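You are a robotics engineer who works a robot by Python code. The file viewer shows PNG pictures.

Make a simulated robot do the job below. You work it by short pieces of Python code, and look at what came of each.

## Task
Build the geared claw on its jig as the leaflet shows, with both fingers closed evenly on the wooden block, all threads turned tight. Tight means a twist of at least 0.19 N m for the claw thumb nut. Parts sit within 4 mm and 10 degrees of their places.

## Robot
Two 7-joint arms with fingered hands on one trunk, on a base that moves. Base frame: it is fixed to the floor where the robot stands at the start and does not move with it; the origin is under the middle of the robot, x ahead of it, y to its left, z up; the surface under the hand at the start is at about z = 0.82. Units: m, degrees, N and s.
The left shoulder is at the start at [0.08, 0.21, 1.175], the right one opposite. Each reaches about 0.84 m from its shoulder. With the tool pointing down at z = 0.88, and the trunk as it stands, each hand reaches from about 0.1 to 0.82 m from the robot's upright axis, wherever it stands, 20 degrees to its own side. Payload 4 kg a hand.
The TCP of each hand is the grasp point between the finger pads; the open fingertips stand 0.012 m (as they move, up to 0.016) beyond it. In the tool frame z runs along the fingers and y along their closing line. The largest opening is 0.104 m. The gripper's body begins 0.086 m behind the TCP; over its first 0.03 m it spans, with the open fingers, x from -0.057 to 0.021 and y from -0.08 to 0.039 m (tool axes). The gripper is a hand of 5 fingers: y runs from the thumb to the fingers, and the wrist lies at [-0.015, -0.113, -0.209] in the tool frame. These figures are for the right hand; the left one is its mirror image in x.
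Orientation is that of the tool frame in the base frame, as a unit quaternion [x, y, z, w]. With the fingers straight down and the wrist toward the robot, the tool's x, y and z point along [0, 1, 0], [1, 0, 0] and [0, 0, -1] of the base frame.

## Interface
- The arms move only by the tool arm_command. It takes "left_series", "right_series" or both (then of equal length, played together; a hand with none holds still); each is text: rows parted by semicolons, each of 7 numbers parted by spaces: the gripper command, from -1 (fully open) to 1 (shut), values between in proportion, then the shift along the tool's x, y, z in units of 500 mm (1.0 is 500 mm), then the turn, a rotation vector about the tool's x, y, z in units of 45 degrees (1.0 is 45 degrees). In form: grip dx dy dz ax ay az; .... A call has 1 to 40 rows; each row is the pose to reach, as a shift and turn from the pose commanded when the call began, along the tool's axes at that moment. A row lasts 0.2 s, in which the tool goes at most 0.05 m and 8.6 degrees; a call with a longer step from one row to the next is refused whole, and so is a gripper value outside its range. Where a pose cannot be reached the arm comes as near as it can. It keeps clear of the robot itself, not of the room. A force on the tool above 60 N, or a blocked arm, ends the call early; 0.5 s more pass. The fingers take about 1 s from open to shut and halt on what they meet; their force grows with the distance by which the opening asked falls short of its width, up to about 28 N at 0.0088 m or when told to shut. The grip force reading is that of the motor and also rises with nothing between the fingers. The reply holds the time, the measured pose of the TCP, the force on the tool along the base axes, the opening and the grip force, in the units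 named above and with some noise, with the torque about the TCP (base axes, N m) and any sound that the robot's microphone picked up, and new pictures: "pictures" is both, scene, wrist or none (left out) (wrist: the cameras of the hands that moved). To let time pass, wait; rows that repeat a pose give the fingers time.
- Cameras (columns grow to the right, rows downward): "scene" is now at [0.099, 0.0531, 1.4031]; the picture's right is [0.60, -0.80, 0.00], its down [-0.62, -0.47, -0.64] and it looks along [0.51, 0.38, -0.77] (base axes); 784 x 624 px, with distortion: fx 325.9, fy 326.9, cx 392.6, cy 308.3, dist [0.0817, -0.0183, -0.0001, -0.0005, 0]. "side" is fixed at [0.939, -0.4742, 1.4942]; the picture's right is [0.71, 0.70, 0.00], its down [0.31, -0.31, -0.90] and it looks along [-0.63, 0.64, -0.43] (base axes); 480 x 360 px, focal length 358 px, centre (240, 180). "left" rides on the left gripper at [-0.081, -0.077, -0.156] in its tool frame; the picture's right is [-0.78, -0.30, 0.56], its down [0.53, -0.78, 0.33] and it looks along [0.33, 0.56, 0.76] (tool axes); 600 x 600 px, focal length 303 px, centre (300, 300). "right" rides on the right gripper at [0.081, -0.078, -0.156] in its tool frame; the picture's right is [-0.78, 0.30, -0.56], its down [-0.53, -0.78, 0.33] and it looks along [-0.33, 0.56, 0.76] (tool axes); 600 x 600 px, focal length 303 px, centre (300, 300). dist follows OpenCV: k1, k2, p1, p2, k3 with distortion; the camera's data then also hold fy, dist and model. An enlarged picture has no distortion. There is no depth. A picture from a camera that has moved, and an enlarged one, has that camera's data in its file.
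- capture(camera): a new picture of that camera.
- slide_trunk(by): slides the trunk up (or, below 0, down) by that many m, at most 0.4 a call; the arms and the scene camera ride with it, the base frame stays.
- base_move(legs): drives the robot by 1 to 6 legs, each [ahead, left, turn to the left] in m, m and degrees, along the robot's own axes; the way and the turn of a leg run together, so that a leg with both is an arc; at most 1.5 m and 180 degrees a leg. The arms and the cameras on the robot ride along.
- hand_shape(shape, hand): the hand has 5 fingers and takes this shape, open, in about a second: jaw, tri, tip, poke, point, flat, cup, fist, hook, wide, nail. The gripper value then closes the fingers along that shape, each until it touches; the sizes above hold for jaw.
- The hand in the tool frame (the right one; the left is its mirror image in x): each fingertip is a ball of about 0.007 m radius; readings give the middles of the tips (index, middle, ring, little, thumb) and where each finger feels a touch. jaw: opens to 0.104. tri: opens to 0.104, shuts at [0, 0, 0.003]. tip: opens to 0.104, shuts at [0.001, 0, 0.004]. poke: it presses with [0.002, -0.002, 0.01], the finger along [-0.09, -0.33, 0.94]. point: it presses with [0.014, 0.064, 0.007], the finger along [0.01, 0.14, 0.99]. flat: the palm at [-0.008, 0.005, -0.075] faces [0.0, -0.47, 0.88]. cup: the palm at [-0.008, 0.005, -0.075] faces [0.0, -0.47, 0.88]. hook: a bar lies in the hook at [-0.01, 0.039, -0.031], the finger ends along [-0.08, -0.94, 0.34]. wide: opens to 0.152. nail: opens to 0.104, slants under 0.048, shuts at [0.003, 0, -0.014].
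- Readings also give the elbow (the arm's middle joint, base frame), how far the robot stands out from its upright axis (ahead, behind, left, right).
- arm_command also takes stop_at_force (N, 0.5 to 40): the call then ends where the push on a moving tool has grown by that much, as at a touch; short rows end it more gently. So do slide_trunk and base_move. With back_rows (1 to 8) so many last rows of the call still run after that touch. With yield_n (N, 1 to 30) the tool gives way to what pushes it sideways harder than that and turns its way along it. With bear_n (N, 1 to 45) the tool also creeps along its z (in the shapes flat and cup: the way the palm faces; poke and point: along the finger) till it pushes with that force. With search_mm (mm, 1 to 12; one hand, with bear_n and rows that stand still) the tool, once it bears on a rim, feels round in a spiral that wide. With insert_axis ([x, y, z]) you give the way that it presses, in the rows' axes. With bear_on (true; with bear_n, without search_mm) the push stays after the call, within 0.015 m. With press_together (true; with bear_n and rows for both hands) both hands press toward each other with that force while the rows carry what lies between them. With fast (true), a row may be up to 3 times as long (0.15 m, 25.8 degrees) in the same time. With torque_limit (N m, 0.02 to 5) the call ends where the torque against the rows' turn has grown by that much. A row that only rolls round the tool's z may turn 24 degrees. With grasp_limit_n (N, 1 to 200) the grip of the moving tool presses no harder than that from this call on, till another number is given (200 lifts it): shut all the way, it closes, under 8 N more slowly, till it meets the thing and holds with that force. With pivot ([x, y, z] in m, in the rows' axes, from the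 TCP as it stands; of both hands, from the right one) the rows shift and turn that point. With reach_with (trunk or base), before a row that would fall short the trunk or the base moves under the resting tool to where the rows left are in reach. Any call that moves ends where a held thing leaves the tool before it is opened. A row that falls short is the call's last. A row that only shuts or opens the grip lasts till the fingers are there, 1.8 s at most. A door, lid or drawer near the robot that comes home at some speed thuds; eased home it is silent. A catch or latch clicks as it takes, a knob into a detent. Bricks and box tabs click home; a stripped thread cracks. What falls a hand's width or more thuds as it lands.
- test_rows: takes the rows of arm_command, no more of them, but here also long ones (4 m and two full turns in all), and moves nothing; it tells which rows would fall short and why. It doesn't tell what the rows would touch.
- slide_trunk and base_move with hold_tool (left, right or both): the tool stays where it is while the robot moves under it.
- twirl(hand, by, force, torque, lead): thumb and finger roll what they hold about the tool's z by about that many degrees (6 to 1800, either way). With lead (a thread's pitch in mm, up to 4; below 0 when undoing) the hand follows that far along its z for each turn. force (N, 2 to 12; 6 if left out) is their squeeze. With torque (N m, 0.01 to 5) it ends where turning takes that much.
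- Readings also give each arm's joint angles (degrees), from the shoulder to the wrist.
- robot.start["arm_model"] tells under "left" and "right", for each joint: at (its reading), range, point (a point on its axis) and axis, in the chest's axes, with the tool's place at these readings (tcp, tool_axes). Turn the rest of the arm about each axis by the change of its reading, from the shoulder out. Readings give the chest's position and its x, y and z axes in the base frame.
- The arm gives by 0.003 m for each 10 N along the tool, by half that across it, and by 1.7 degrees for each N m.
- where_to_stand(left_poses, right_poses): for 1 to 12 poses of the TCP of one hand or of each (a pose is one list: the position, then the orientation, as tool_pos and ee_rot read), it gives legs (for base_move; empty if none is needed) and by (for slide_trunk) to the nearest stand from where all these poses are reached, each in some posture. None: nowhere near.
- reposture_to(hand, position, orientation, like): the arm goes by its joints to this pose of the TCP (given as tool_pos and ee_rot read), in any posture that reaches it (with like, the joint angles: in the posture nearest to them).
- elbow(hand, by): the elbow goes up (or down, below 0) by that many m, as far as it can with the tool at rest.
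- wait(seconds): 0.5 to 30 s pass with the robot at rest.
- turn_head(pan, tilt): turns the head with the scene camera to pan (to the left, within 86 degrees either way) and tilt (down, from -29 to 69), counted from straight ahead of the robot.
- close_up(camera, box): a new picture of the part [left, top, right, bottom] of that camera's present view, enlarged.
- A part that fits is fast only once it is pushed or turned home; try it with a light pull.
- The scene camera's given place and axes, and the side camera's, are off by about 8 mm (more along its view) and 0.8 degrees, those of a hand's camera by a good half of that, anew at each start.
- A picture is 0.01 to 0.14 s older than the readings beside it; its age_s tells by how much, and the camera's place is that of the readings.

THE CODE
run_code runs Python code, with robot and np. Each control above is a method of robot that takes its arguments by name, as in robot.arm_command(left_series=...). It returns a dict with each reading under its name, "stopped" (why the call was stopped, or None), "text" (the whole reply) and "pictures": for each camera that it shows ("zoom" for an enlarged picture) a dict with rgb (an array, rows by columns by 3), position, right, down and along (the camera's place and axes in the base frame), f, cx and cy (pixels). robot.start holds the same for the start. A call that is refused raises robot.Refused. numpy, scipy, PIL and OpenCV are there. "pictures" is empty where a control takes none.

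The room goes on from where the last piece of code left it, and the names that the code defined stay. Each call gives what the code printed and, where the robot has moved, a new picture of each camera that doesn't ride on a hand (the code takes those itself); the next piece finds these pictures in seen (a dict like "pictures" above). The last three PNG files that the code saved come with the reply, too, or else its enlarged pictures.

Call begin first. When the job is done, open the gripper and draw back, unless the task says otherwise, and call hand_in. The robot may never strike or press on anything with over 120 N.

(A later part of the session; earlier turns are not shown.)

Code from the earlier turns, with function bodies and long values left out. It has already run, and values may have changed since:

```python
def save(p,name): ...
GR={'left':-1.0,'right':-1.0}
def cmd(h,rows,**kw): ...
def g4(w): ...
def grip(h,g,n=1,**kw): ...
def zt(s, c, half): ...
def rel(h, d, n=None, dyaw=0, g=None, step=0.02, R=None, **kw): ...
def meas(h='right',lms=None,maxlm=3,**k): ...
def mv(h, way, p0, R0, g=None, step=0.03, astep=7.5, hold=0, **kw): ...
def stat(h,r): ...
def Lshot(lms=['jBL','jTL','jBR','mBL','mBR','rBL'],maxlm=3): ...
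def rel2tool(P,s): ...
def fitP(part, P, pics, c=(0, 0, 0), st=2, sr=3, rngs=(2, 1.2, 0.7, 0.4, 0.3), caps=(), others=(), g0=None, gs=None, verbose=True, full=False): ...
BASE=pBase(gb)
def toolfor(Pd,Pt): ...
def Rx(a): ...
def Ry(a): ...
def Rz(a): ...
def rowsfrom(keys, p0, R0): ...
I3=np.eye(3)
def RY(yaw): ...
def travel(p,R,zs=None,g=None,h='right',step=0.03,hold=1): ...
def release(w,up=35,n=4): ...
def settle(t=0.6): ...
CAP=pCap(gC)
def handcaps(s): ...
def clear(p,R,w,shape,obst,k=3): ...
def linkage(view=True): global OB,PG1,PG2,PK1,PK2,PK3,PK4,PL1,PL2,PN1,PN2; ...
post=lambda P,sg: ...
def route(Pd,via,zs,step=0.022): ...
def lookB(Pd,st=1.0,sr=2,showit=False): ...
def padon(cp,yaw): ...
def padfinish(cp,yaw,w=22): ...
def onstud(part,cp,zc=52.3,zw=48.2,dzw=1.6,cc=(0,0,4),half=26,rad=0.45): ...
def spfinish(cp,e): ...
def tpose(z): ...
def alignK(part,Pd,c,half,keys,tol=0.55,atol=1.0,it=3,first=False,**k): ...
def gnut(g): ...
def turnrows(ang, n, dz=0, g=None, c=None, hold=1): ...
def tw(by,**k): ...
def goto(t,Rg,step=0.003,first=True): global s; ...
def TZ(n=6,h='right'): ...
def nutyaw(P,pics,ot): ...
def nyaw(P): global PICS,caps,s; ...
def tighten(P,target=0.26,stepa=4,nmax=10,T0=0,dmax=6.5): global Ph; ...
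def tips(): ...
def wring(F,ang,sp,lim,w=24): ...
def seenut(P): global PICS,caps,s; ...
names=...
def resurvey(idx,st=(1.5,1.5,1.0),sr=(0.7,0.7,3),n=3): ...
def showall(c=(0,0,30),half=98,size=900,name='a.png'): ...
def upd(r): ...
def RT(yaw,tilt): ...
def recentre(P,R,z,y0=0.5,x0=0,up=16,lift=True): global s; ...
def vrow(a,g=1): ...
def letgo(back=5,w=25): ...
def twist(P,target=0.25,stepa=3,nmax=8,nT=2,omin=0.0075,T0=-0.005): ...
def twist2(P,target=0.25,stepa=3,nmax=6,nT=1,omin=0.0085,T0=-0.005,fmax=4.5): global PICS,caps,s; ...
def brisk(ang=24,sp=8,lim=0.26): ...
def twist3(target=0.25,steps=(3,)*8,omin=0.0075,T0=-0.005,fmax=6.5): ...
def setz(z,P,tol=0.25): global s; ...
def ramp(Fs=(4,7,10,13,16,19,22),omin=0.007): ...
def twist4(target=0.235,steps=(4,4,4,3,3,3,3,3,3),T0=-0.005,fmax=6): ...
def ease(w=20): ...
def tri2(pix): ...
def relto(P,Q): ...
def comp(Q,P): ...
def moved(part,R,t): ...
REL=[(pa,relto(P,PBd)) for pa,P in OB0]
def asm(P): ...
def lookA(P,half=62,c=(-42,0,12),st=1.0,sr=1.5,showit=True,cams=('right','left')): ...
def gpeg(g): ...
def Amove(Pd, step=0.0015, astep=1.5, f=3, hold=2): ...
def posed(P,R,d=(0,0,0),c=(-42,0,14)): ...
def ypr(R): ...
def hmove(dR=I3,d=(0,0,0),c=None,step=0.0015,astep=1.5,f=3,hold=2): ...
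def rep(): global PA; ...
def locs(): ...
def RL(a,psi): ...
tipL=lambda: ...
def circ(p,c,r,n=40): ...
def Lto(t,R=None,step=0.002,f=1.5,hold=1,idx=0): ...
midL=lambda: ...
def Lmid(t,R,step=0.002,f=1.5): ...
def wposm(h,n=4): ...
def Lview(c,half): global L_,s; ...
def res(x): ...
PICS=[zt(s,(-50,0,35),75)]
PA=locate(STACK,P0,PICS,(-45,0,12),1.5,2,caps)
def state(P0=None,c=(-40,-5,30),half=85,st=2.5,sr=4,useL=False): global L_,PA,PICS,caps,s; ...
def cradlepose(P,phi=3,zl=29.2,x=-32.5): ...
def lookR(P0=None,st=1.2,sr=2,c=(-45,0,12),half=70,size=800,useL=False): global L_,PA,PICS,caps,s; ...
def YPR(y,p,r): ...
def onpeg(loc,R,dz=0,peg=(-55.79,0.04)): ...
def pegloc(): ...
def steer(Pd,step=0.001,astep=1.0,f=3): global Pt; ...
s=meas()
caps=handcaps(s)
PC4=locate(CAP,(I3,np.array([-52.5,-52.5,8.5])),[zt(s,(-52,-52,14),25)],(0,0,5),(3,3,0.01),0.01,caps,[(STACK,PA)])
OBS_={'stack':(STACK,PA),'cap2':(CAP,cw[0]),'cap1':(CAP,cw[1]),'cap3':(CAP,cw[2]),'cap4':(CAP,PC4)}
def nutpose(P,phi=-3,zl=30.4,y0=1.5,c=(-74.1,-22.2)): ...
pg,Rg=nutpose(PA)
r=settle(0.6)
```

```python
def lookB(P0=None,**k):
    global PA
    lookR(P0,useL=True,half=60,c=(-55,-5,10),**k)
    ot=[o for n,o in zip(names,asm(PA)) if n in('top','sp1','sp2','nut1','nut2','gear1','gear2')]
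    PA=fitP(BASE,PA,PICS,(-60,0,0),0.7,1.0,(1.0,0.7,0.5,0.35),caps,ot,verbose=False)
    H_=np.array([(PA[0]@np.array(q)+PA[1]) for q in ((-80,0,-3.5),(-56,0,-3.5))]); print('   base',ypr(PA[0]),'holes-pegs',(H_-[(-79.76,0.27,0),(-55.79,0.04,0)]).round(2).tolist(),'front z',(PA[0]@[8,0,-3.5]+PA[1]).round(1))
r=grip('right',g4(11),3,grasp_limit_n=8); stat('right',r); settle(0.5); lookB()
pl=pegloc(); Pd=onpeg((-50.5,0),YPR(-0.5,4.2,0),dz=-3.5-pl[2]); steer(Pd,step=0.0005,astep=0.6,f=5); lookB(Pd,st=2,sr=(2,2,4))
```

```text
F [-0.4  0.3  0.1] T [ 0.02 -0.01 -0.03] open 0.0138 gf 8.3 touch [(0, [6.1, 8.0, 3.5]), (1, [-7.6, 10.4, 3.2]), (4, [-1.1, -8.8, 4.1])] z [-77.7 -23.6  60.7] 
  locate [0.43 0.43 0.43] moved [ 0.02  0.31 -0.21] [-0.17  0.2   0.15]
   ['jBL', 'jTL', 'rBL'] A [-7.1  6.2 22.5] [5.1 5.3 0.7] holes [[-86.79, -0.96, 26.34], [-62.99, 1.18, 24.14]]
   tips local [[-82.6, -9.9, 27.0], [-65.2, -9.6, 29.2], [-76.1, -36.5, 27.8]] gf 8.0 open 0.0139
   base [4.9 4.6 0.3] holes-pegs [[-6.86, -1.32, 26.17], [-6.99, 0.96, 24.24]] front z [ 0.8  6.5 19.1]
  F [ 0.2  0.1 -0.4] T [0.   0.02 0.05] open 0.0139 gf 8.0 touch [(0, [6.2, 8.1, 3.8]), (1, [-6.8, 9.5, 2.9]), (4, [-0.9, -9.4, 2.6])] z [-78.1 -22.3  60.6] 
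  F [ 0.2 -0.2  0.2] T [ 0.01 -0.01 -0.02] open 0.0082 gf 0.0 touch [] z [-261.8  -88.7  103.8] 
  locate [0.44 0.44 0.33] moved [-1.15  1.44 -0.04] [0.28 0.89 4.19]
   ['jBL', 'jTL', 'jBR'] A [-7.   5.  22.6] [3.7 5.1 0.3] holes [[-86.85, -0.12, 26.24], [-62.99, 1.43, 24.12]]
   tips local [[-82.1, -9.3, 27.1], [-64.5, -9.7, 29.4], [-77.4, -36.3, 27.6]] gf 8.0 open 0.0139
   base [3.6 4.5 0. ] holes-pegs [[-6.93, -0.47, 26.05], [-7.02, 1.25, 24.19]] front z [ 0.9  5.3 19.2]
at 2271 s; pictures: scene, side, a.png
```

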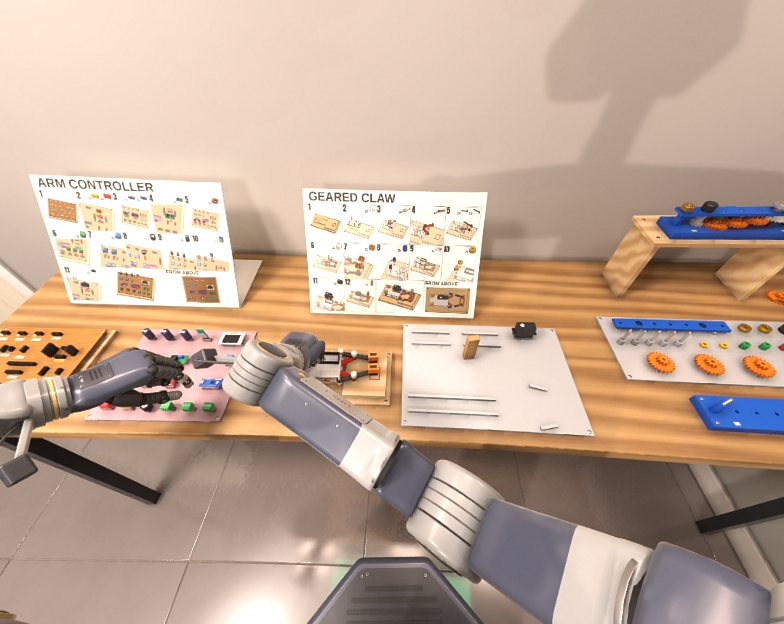

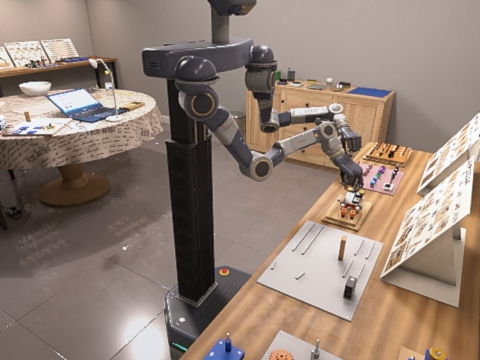

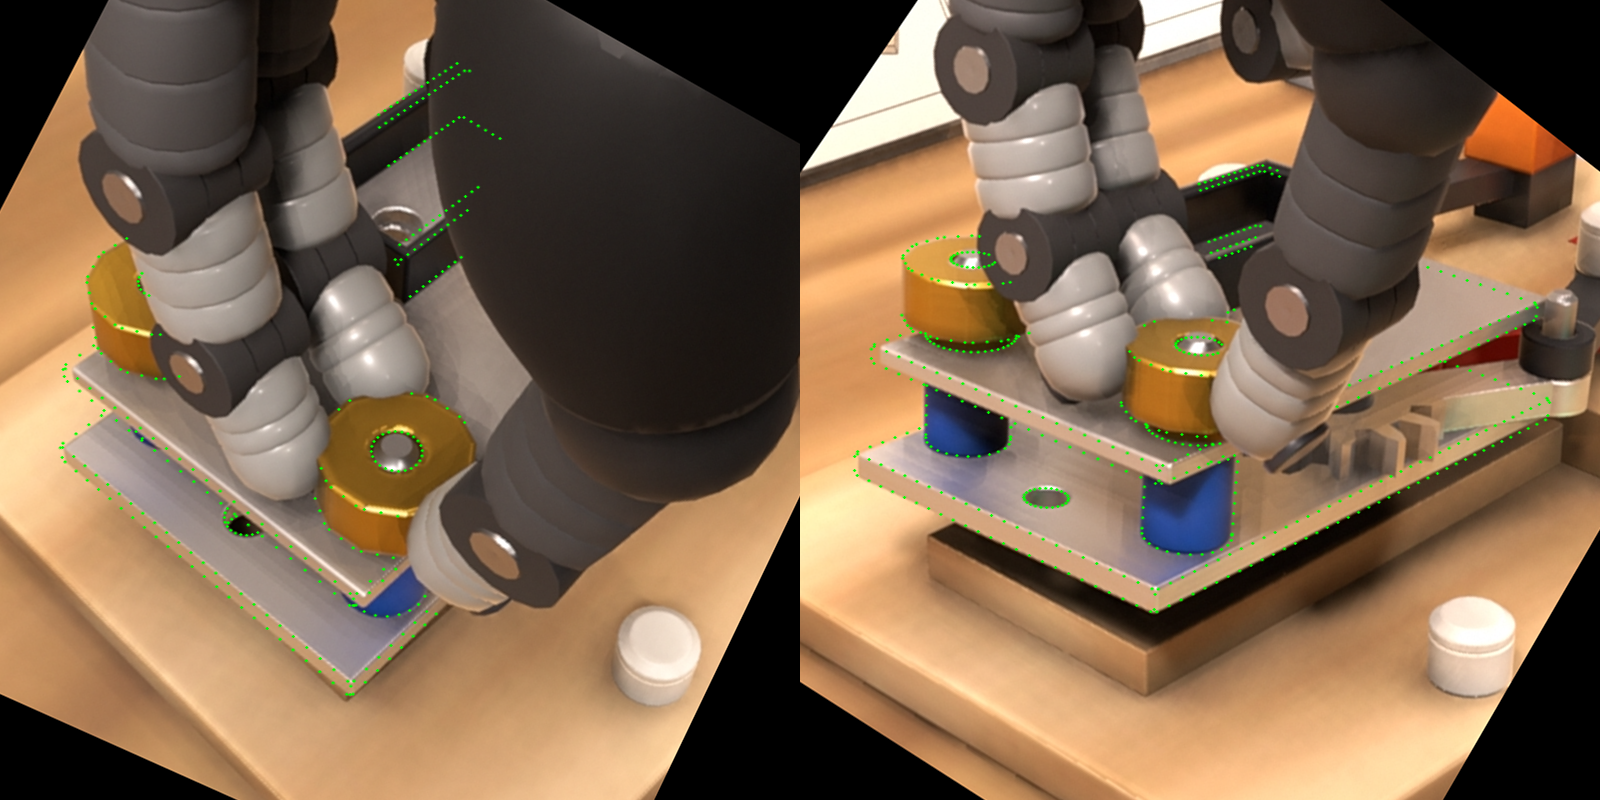

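```python
def nutmove(dyaw,d,n=12,f=5):
    c=PA[0]@np.array([-74.1,-22.2,26])+PA[1]; p=c+Rz(dyaw)@(s.p-c)+np.array(d,float); R=Rz(dyaw)@s.Rt
    keys=[(s.p+(p-s.p)*k/n,Rz(dyaw*k/n)@s.Rt,GR['right']) for k in range(1,n+1)]; keys+=[keys[-1]]*2
    r=cmd('right',rowsfrom(keys,s.p,s.Rt),stop_at_force=f); stat('right',r); r=settle(0.6); stat('right',r)
    return c
c=nutmove(-7,(1.5,0,0)); lookB(posed(PA,Rz(-2.5)@PA[0],d=(1.5,0,0),c=(-74,-22,26)),st=1.5,sr=(1.5,1.5,3))
```

```text
F [ 0.2 -0.5  0.1] T [-0.01  0.02  0.03] open 0.0138 gf 7.4 touch [(0, [5.8, 9.3, 4.0]), (1, [-6.3, 11.0, 3.4]), (4, [-0.9, -8.1, 2.8])] z [-75.4 -22.7  59.1] 
  F [ 0.   0.2 -0.4] T [-0.03  0.01  0.04] open 0.0133 gf 7.8 touch [(0, [6.1, 8.1, 3.6]), (1, [-5.6, 10.5, 3.9]), (4, [-1.2, -7.4, 2.6])] z [-75.4 -22.7  59.1] 
  locate [0.42 0.42 0.42] moved [-0.41  1.07 -0.22] [0.41 0.73 1.55]
   ['jBL', 'jTL', 'jBR'] A [-5.   4.3 22.5] [2.7 5.2 0.4] holes [[-84.91, 0.63, 26.19], [-61.03, 1.74, 24.03]]
   tips local [[-81.2, -9.0, 26.8], [-63.1, -11.0, 29.4], [-78.8, -36.9, 27.6]] gf 7.8 open 0.0133
   base [2.5 4.6 0.1] holes-pegs [[-4.96, 0.35, 25.99], [-5.03, 1.63, 24.06]] front z [ 2.9  4.5 18.9]
at 2274 s; pictures: scene, side, a.png
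```

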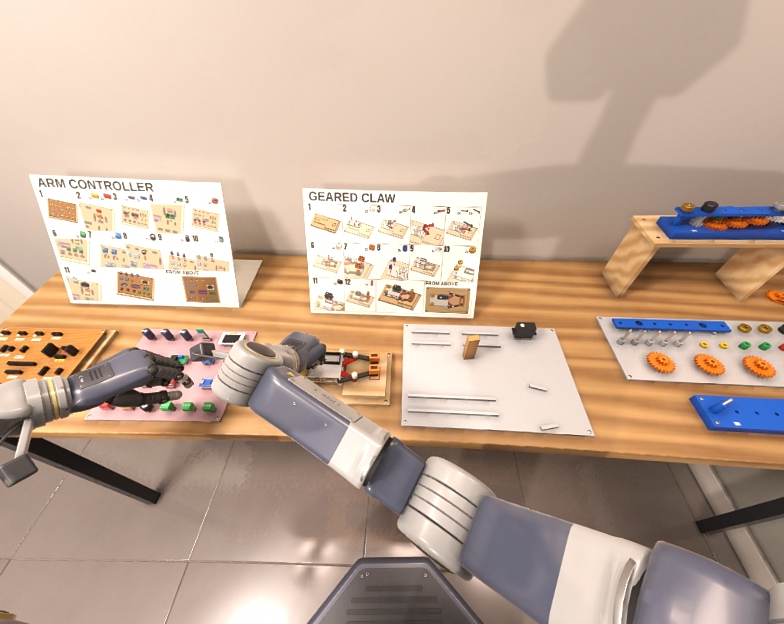

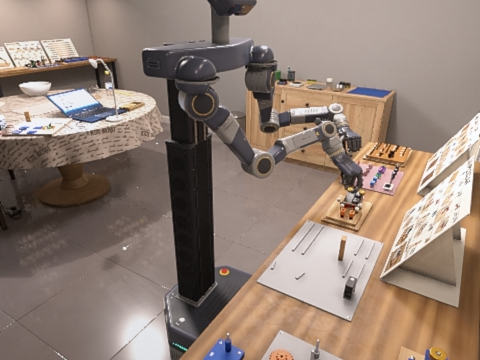

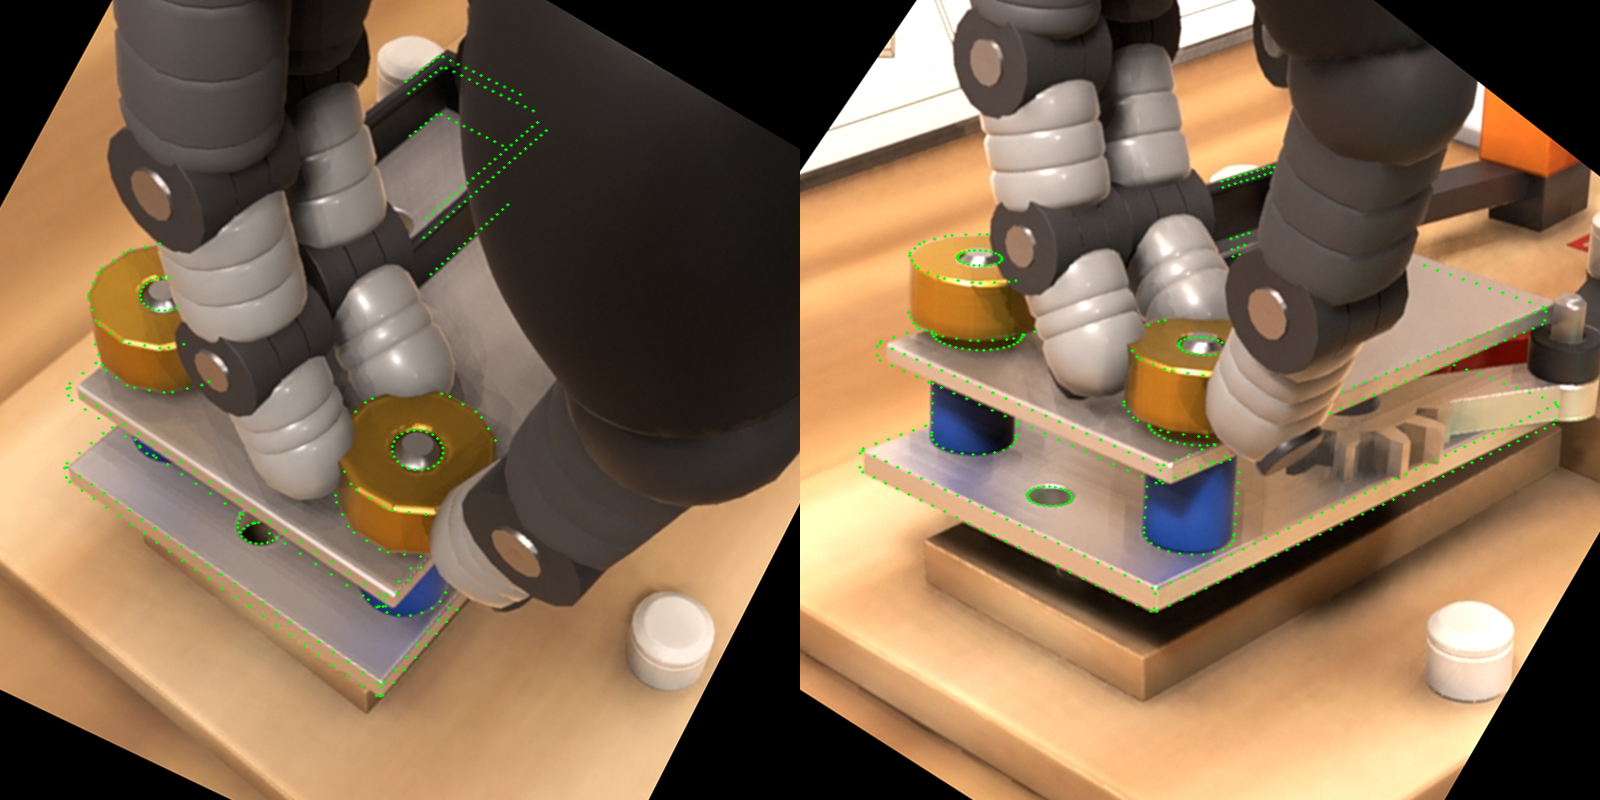

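```python
r=rel('right',[0,0,-1.2],n=3,hold=2); r=settle(0.5); stat('right',r); lookB(st=1,sr=(2,2,1.5))
c=nutmove(-2,(0.8,-1.0,0),n=8); lookB(posed(PA,Rz(-1.5)@PA[0],d=(0.8,-1,0),c=(-74,-22,26)),st=1.5,sr=(2,2,3))
```

```text
F [-0.5  0.   0.8] T [ 0.01 -0.    0.06] open 0.0137 gf 7.6 touch [(0, [5.9, 8.1, 3.7]), (1, [-5.3, 10.7, 2.7]), (4, [-0.5, -7.8, 2.3])] z [-76.5 -20.4  59.3] 
  locate [0.44 0.44 0.43] moved [-0.02 -0.05 -0.19] [ 1.23  0.68 -1.29]
   ['jBL', 'jTL', 'jBR'] A [-4.8  3.2 22.4] [1.3 5.2 1.4] holes [[-84.78, 1.4, 26.2], [-60.89, 1.96, 24.01]]
   tips local [[-81.2, -9.2, 26.4], [-63.1, -11.3, 28.8], [-77.9, -36.2, 26.8]] gf 7.6 open 0.0137
   base [1.1 4.5 1.1] holes-pegs [[-4.81, 1.07, 26.02], [-4.86, 1.76, 24.12]] front z [ 3.1  3.  19.1]
  F [-0.6  0.6  0.6] T [0.03 0.02 0.04] open 0.0137 gf 8.9 touch [(0, [6.6, 8.4, 4.1]), (1, [-4.7, 11.7, 2.5]), (4, [-0.1, -7.5, 3.1])] z [-75.2 -22.9  58.7] 
  F [-0.6  0.5  0. ] T [0.03 0.   0.03] open 0.0137 gf 8.3 touch [(0, [6.2, 8.8, 3.3]), (1, [-5.0, 11.1, 2.9]), (4, [0.1, -7.8, 2.8])] z [-75.2 -22.8  58.7] 
  locate [0.42 0.42 0.4 ] moved [-0.65  0.58 -0.34] [1.41 1.13 1.66]
   ['jBL', 'jTL', 'mBL'] A [-4.3  2.4 21.9] [1.4 5.7 2.6] holes [[-84.2, 0.65, 26.32], [-60.33, 1.23, 23.96]]
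   tips local [[-80.7, -9.1, 26.3], [-62.8, -11.7, 28.9], [-78.3, -36.3, 27.1]] gf 8.3 open 0.0137
   base [1.2 4.9 2.3] holes-pegs [[-4.18, 0.33, 26.11], [-4.24, 1.04, 24.08]] front z [ 3.7  2.4 18.7]
at 2279 s; pictures: scene, side, a.png
```

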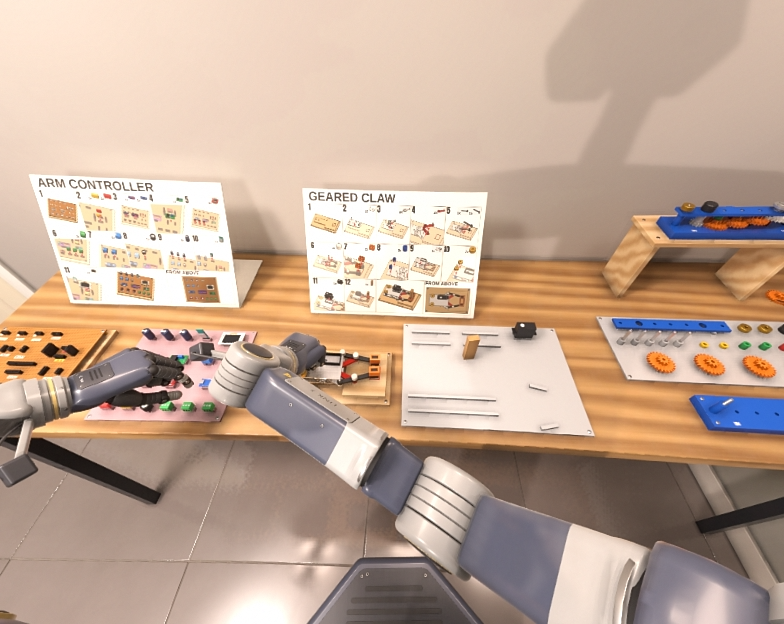

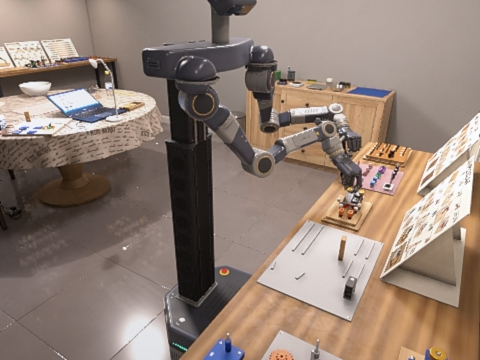

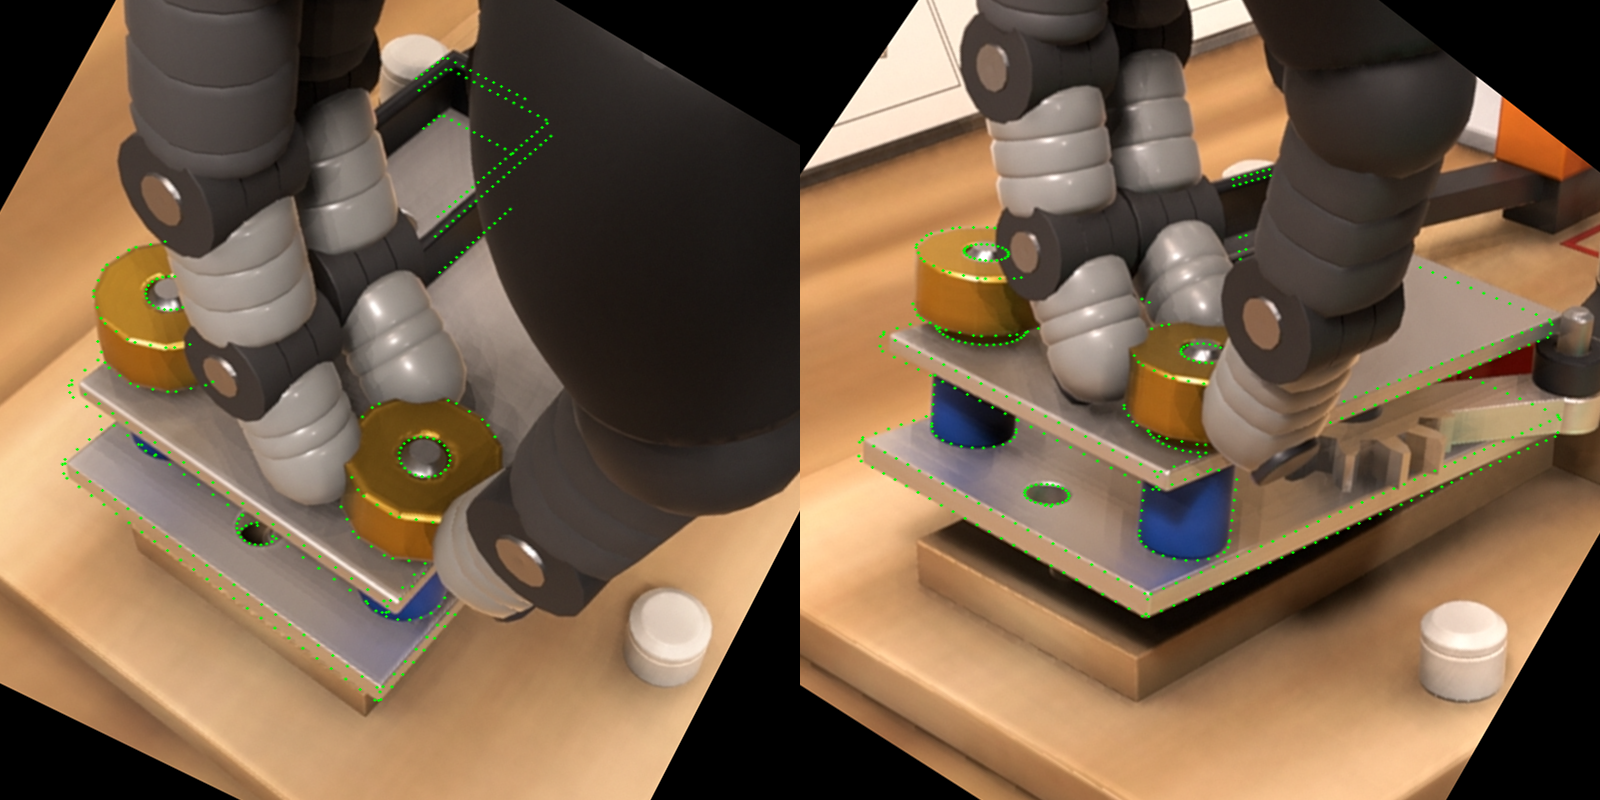

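```python
c=nutmove(-1.5,(3.9,-0.6,0),n=10,f=4); lookB(posed(PA,PA[0],d=(3.9,-0.6,-0.5),c=(-74,-22,26)),st=1.5,sr=(2,2,2))
```

```text
F [-0.4  0.9 -0. ] T [-0.02  0.    0.01] open 0.0137 gf 8.4 touch [(0, [5.6, 9.0, 4.5]), (1, [-5.9, 10.9, 2.7]), (4, [-0.4, -7.4, 3.6])] z [-72.3 -23.6  58.3] 
  F [ 0.1  0.9 -0.1] T [0.02 0.01 0.01] open 0.0125 gf 7.5 touch [(0, [6.4, 9.8, 3.7]), (1, [-5.1, 11.6, 4.0]), (4, [-0.5, -8.2, 3.0])] z [-72.1 -23.8  58.5] 
  locate [0.43 0.43 0.43] moved [ 0.17 -0.83 -0.63] [-1.26  0.21 -1.02]
   ['jBL', 'jTL', 'mBL'] A [ 0.2 -0.6 21.4] [0.  5.1 1. ] holes [[-79.82, -0.61, 24.96], [-55.92, -0.6, 22.84]]
   tips local [[-80.2, -8.5, 27.9], [-63.0, -11.0, 28.2], [-78.7, -36.0, 28.7]] gf 7.5 open 0.0125
   base [-0.3  4.2  0.8] holes-pegs [[0.17, -0.9, 24.77], [0.13, -0.8, 23.01]] front z [ 8.2 -1.1 18.3]
at 2282 s; pictures: scene, side, a.png
```

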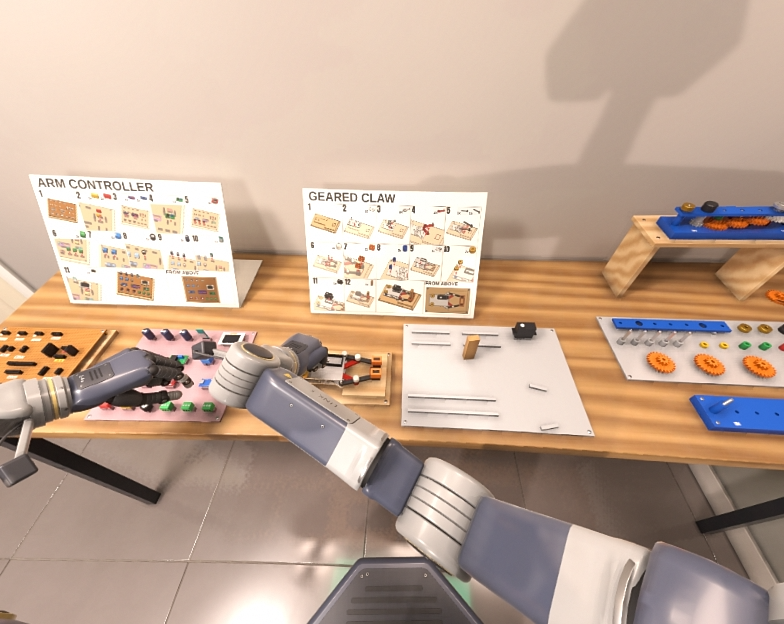

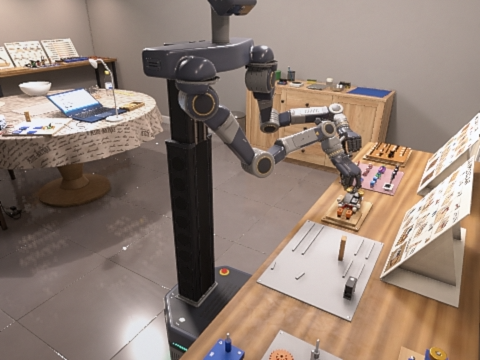

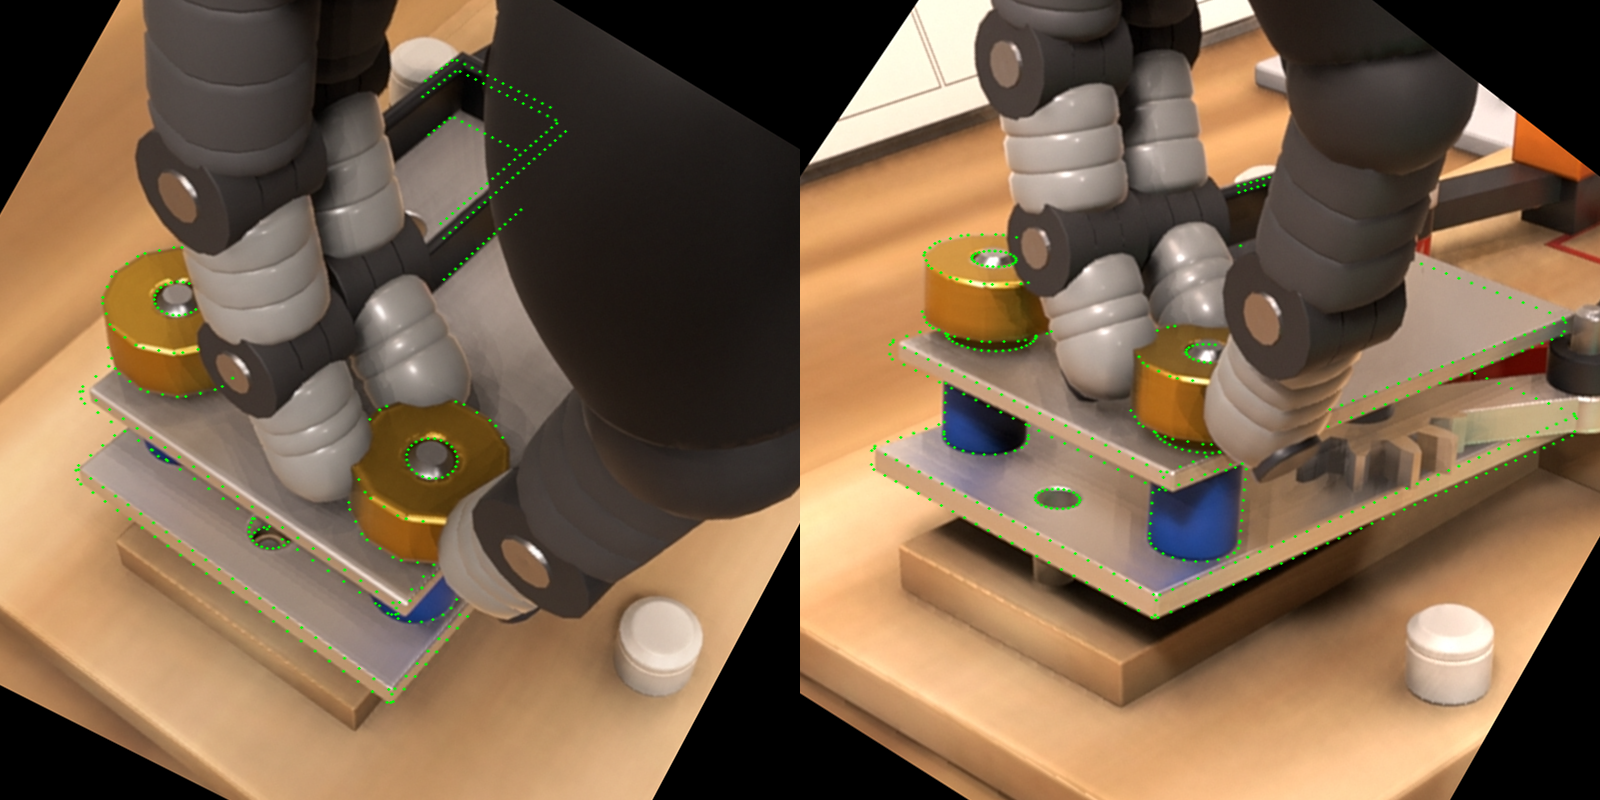

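```python
Pt=rel2tool(PA,s); P1=(YPR(-0.3,3.3,0.3),None); P1=(P1[0],np.array([-55.8,-0.1,21.0])-P1[0]@np.array([-56,0,-3.5]))
p,R=toolfor(P1,Pt); r=mv('right',[(p,R)],s.p,s.Rt,step=0.0004,astep=0.5,hold=2,stop_at_force=3); stat('right',r); r=settle(0.6); stat('right',r); lookB(P1,st=1.5,sr=2)
```

```text
F [-0.1  1.  -0.5] T [ 0.03 -0.04  0.03] open 0.0134 gf 7.9 touch [(0, [5.8, 9.0, 4.3]), (1, [-4.3, 10.7, 4.3]), (4, [-0.4, -8.0, 2.3])] z [-73.1 -22.1  56.5] 
  F [-0.4  0.6 -0.1] T [-0.04 -0.    0.02] open 0.0134 gf 7.7 touch [(0, [5.6, 10.5, 3.7]), (1, [-4.4, 11.5, 4.4]), (4, [-0.6, -8.6, 2.6])] z [-73.1 -22.   56.7] 
  locate [0.43 0.43 0.43] moved [-0.16  0.35 -0.99] [-1.4   0.36  0.02]
   ['jBL', 'jTL', 'mBL'] A [ 0.1 -0.4 19.8] [-0.4  3.7 -1.1] holes [[-80.0, 0.08, 21.43], [-56.05, -0.08, 19.9]]
   tips local [[-80.4, -8.3, 28.6], [-63.1, -10.8, 28.6], [-79.4, -35.9, 29.3]] gf 7.7 open 0.0134
   base [-0.7  2.8 -1.5] holes-pegs [[-0.01, -0.24, 21.2], [-0.01, -0.29, 20.02]] front z [ 8.1 -1.  16.9]
at 2285 s; pictures: scene, side, a.png
```

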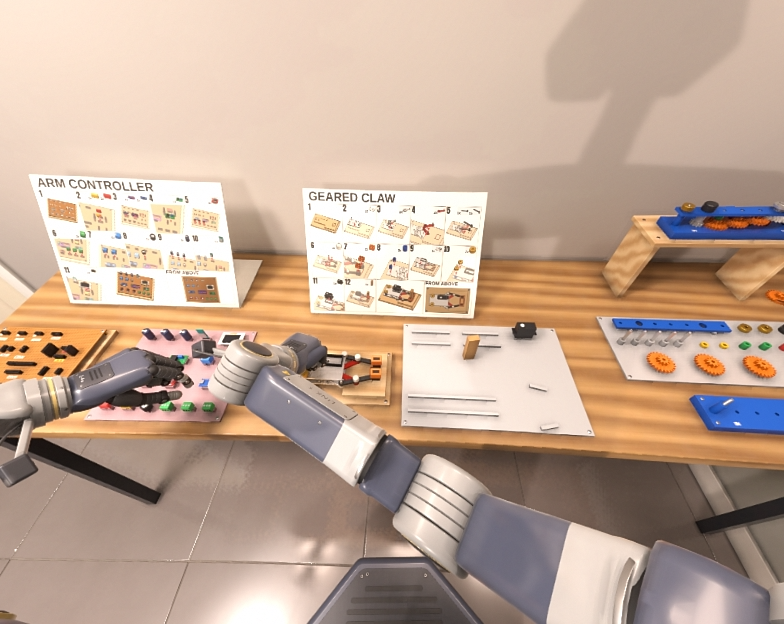

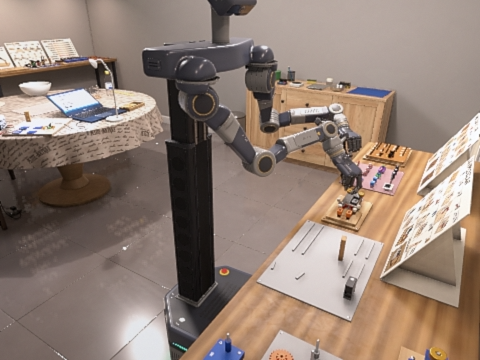

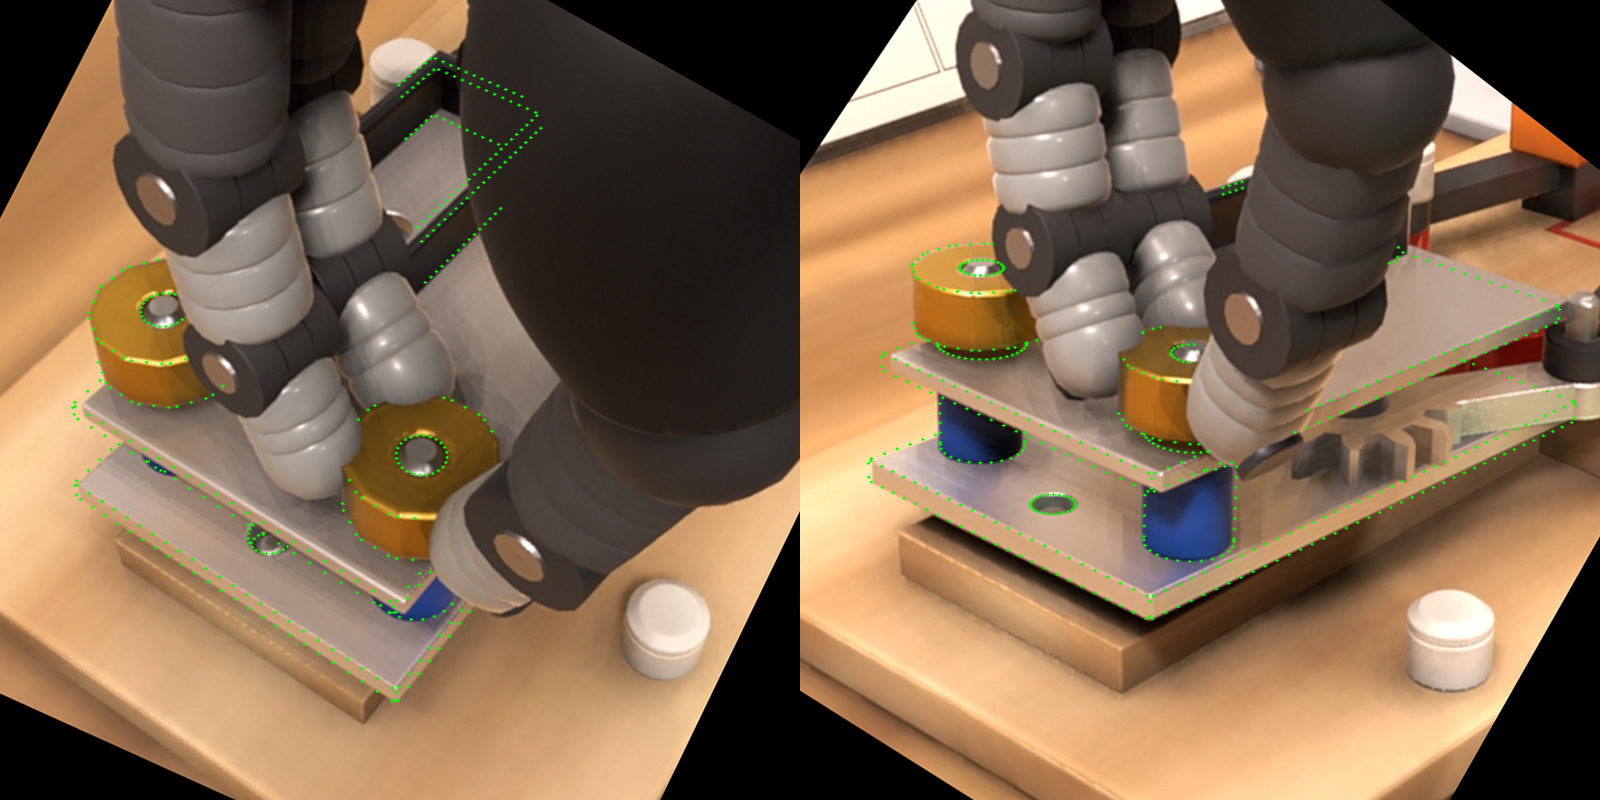

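```python
Pt=rel2tool(PA,s); P1=(YPR(-0.3,0,0),None); P1=(P1[0],np.array([-55.8,0.0,15.4])-P1[0]@np.array([-56,0,-3.5]))
p,R=toolfor(P1,Pt); r=mv('right',[(p,R)],s.p,s.Rt,step=0.0004,astep=0.4,hold=2,stop_at_force=3.5); stat('right',r); r=settle(0.6); stat('right',r); lookB(P1,st=1.5,sr=2)
r=release(29,up=40); settle(0.6); lookB(st=1,sr=1.5)
z=robot.close_up(camera='side',box=[315,175,385,230])['pictures']['zoom']; save(z,'b.png')
```

```text
F [-0.7  1.8  0.2] T [-0.05 -0.01  0.01] open 0.0146 gf 7.8 touch [(0, [6.0, 10.4, 4.3]), (1, [-4.9, 11.2, 2.8]), (4, [0.5, -7.7, 2.6])] z [-73.9 -23.3  52.1] 
  F [-1.  2.  0.] T [-0.02  0.01  0.03] open 0.0146 gf 7.8 touch [(0, [5.9, 9.9, 4.6]), (1, [-5.1, 10.5, 2.7]), (4, [0.5, -7.9, 3.1])] z [-73.9 -23.3  52.1] 
  locate [0.43 0.42 0.41] moved [ 0.27 -0.32  1.2 ] [0.58 1.67 0.21]
   ['jBL', 'jTL', 'mBL'] A [ 0.1 -0.3 18.5] [-0.1  1.7  0.6] holes [[-79.93, -0.16, 17.38], [-55.94, -0.19, 16.68]]
   tips local [[-80.3, -8.4, 28.0], [-62.0, -12.5, 29.0], [-79.4, -35.9, 28.7]] gf 7.8 open 0.0146
   base [-0.3  0.8  0.1] holes-pegs [[0.08, -0.5, 17.17], [0.1, -0.38, 16.83]] front z [ 8.3 -0.6 15.9]
  F [ 0.1  0.5 -0.3] T [-0.    0.03 -0.02] open 0.0273 gf 0.1 touch [] z [-73.8 -23.8  51.9] 
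  locate [0.44 0.43 0.41] moved [-0.25 -0.26 -1.04] [-0.39 -0.73 -0.02]
   ['jBL', 'jTL', 'jBR'] A [ 0.2 -1.  19.2] [-0.3  0.1 -0.2] holes [[-79.76, -0.57, 15.78], [-55.76, -0.69, 15.74]]
   tips local [[-77.7, -0.9, 69.2], [-59.5, -5.3, 68.6], [-79.8, -46.0, 67.8]] gf 0.1 open 0.0278
   base [-0.2 -0.2 -0.2] holes-pegs [[0.15, -0.49, 15.49], [0.18, -0.35, 15.57]] front z [ 8.4 -0.5 15.8]
at 2294 s; pictures: scene, side, a.png, b.png
```

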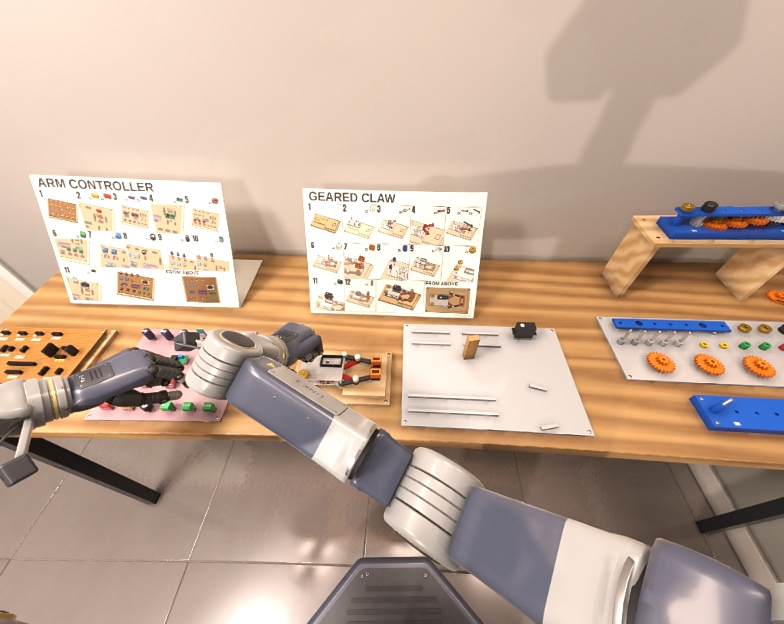

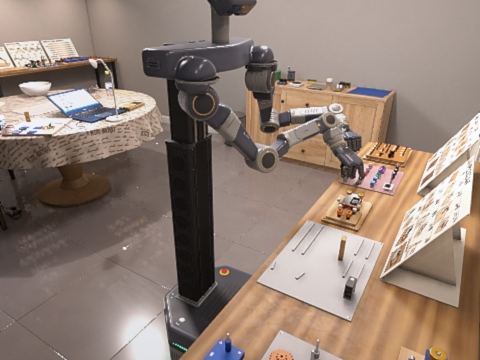

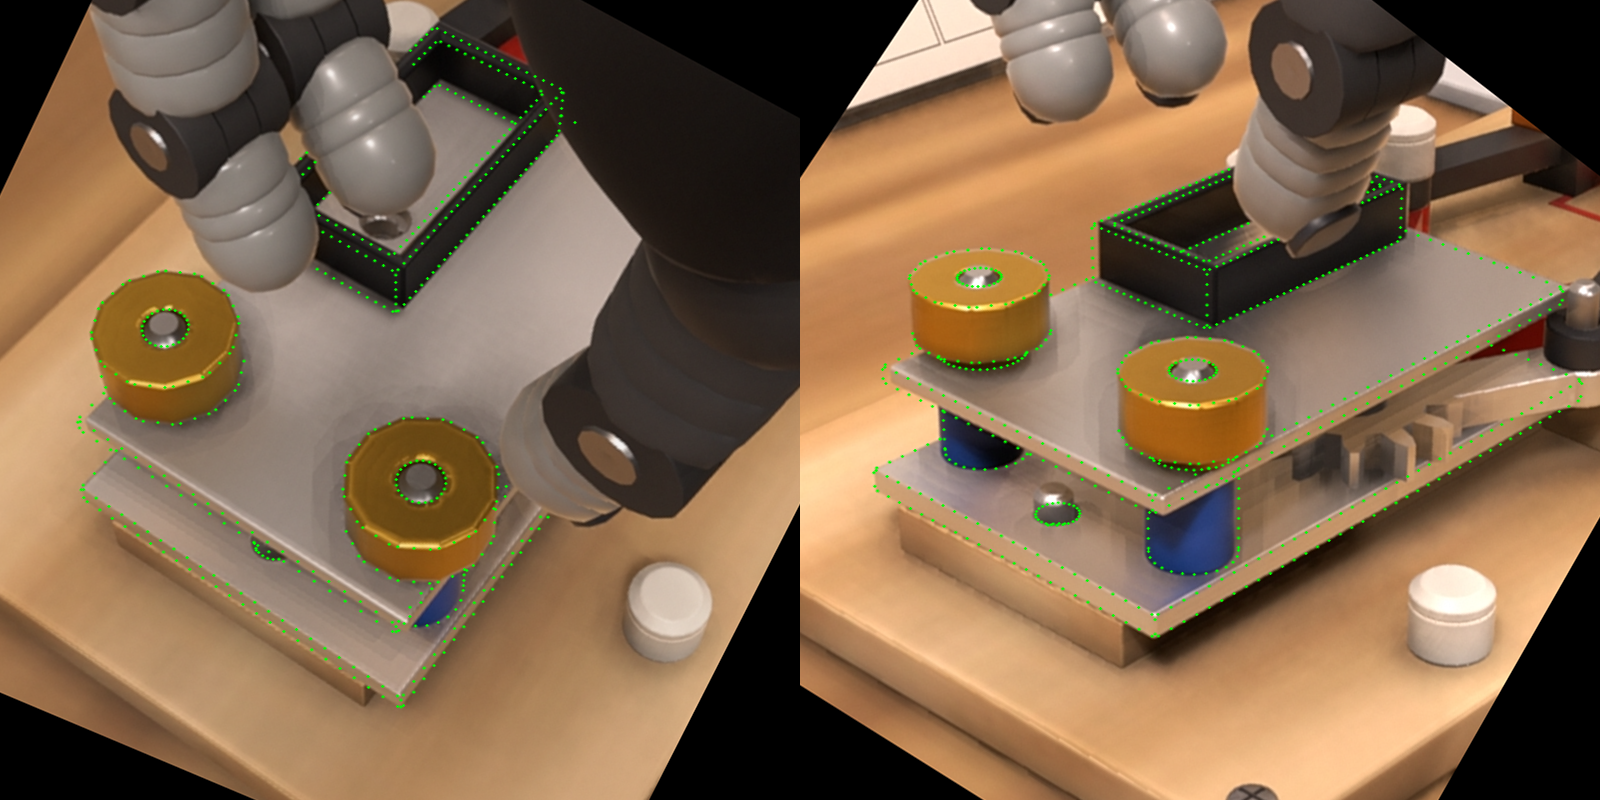

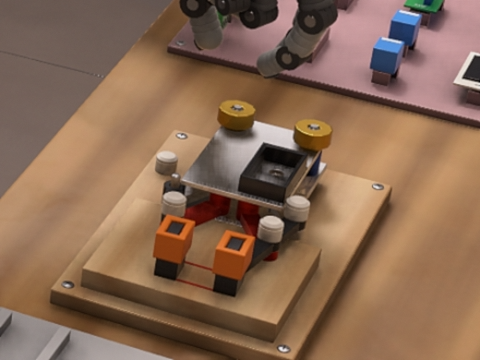

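```python
travel([30,45,112],RY(30),zs=112,g=g4(30)); settle(0.6)
s=meas(); caps=handcaps(s); L_=Lshot(); PICS=[zt(s,(0,0,30),100),zt(L_,(0,0,30),100)]; print([o[0] for o in s.ob])
PA=(Rz(-0.25),np.array([0.3,-0.45,19.15]))
def linkposes(P,t1,t2):
    o=asm(P); o=[list(x) for x in o]
    for sg,t,ig,il,if_,ic_l,ic_g,ip in ((1,t1,1,3,5,7,8,11),(-1,t2,2,4,6,9,10,12)):
        a=np.radians(sg*t); u=np.array([np.cos(a),np.sin(a),0]); G_=np.array([-32,15*sg,0.]); K_=np.array([0,9*sg,0.])
        o[ig][1]=comp(P,(Rz(sg*t),G_+[0,0,0.4])); o[il][1]=comp(P,(Rz(sg*t),K_+[0,0,0.3])); gp=G_+40*u; lp=K_+40*u
        o[if_][1]=comp(P,(I3,gp+[0,0,6.9])); o[ic_g][1]=comp(P,(I3,gp+[0,0,13.2])); o[ic_l][1]=comp(P,(I3,lp+[0,0,13.2]))
        d=REL[if_][1][0].T@(REL[ip][1][1]-REL[if_][1][1]); o[ip][1]=comp(P,(I3,gp+[d[0],d[1],12.6]))
    return [tuple(x) for x in o]
OB=linkposes(PA,32,28); OB[10]=(CAP,PC4); showall()
```

```text
right t=2296 W [ 31.5  45.2 112.2] yaw 30.1 z [ 0.002  0.003 -1.   ] F [-0.1 -1.   0.7] T [ 0.02  0.04 -0.01] open 0.0281 gf 0.0 | stop: None
['rTL', 'jBR', 'jTL']
at 2297 s; pictures: scene, side, a.png
```

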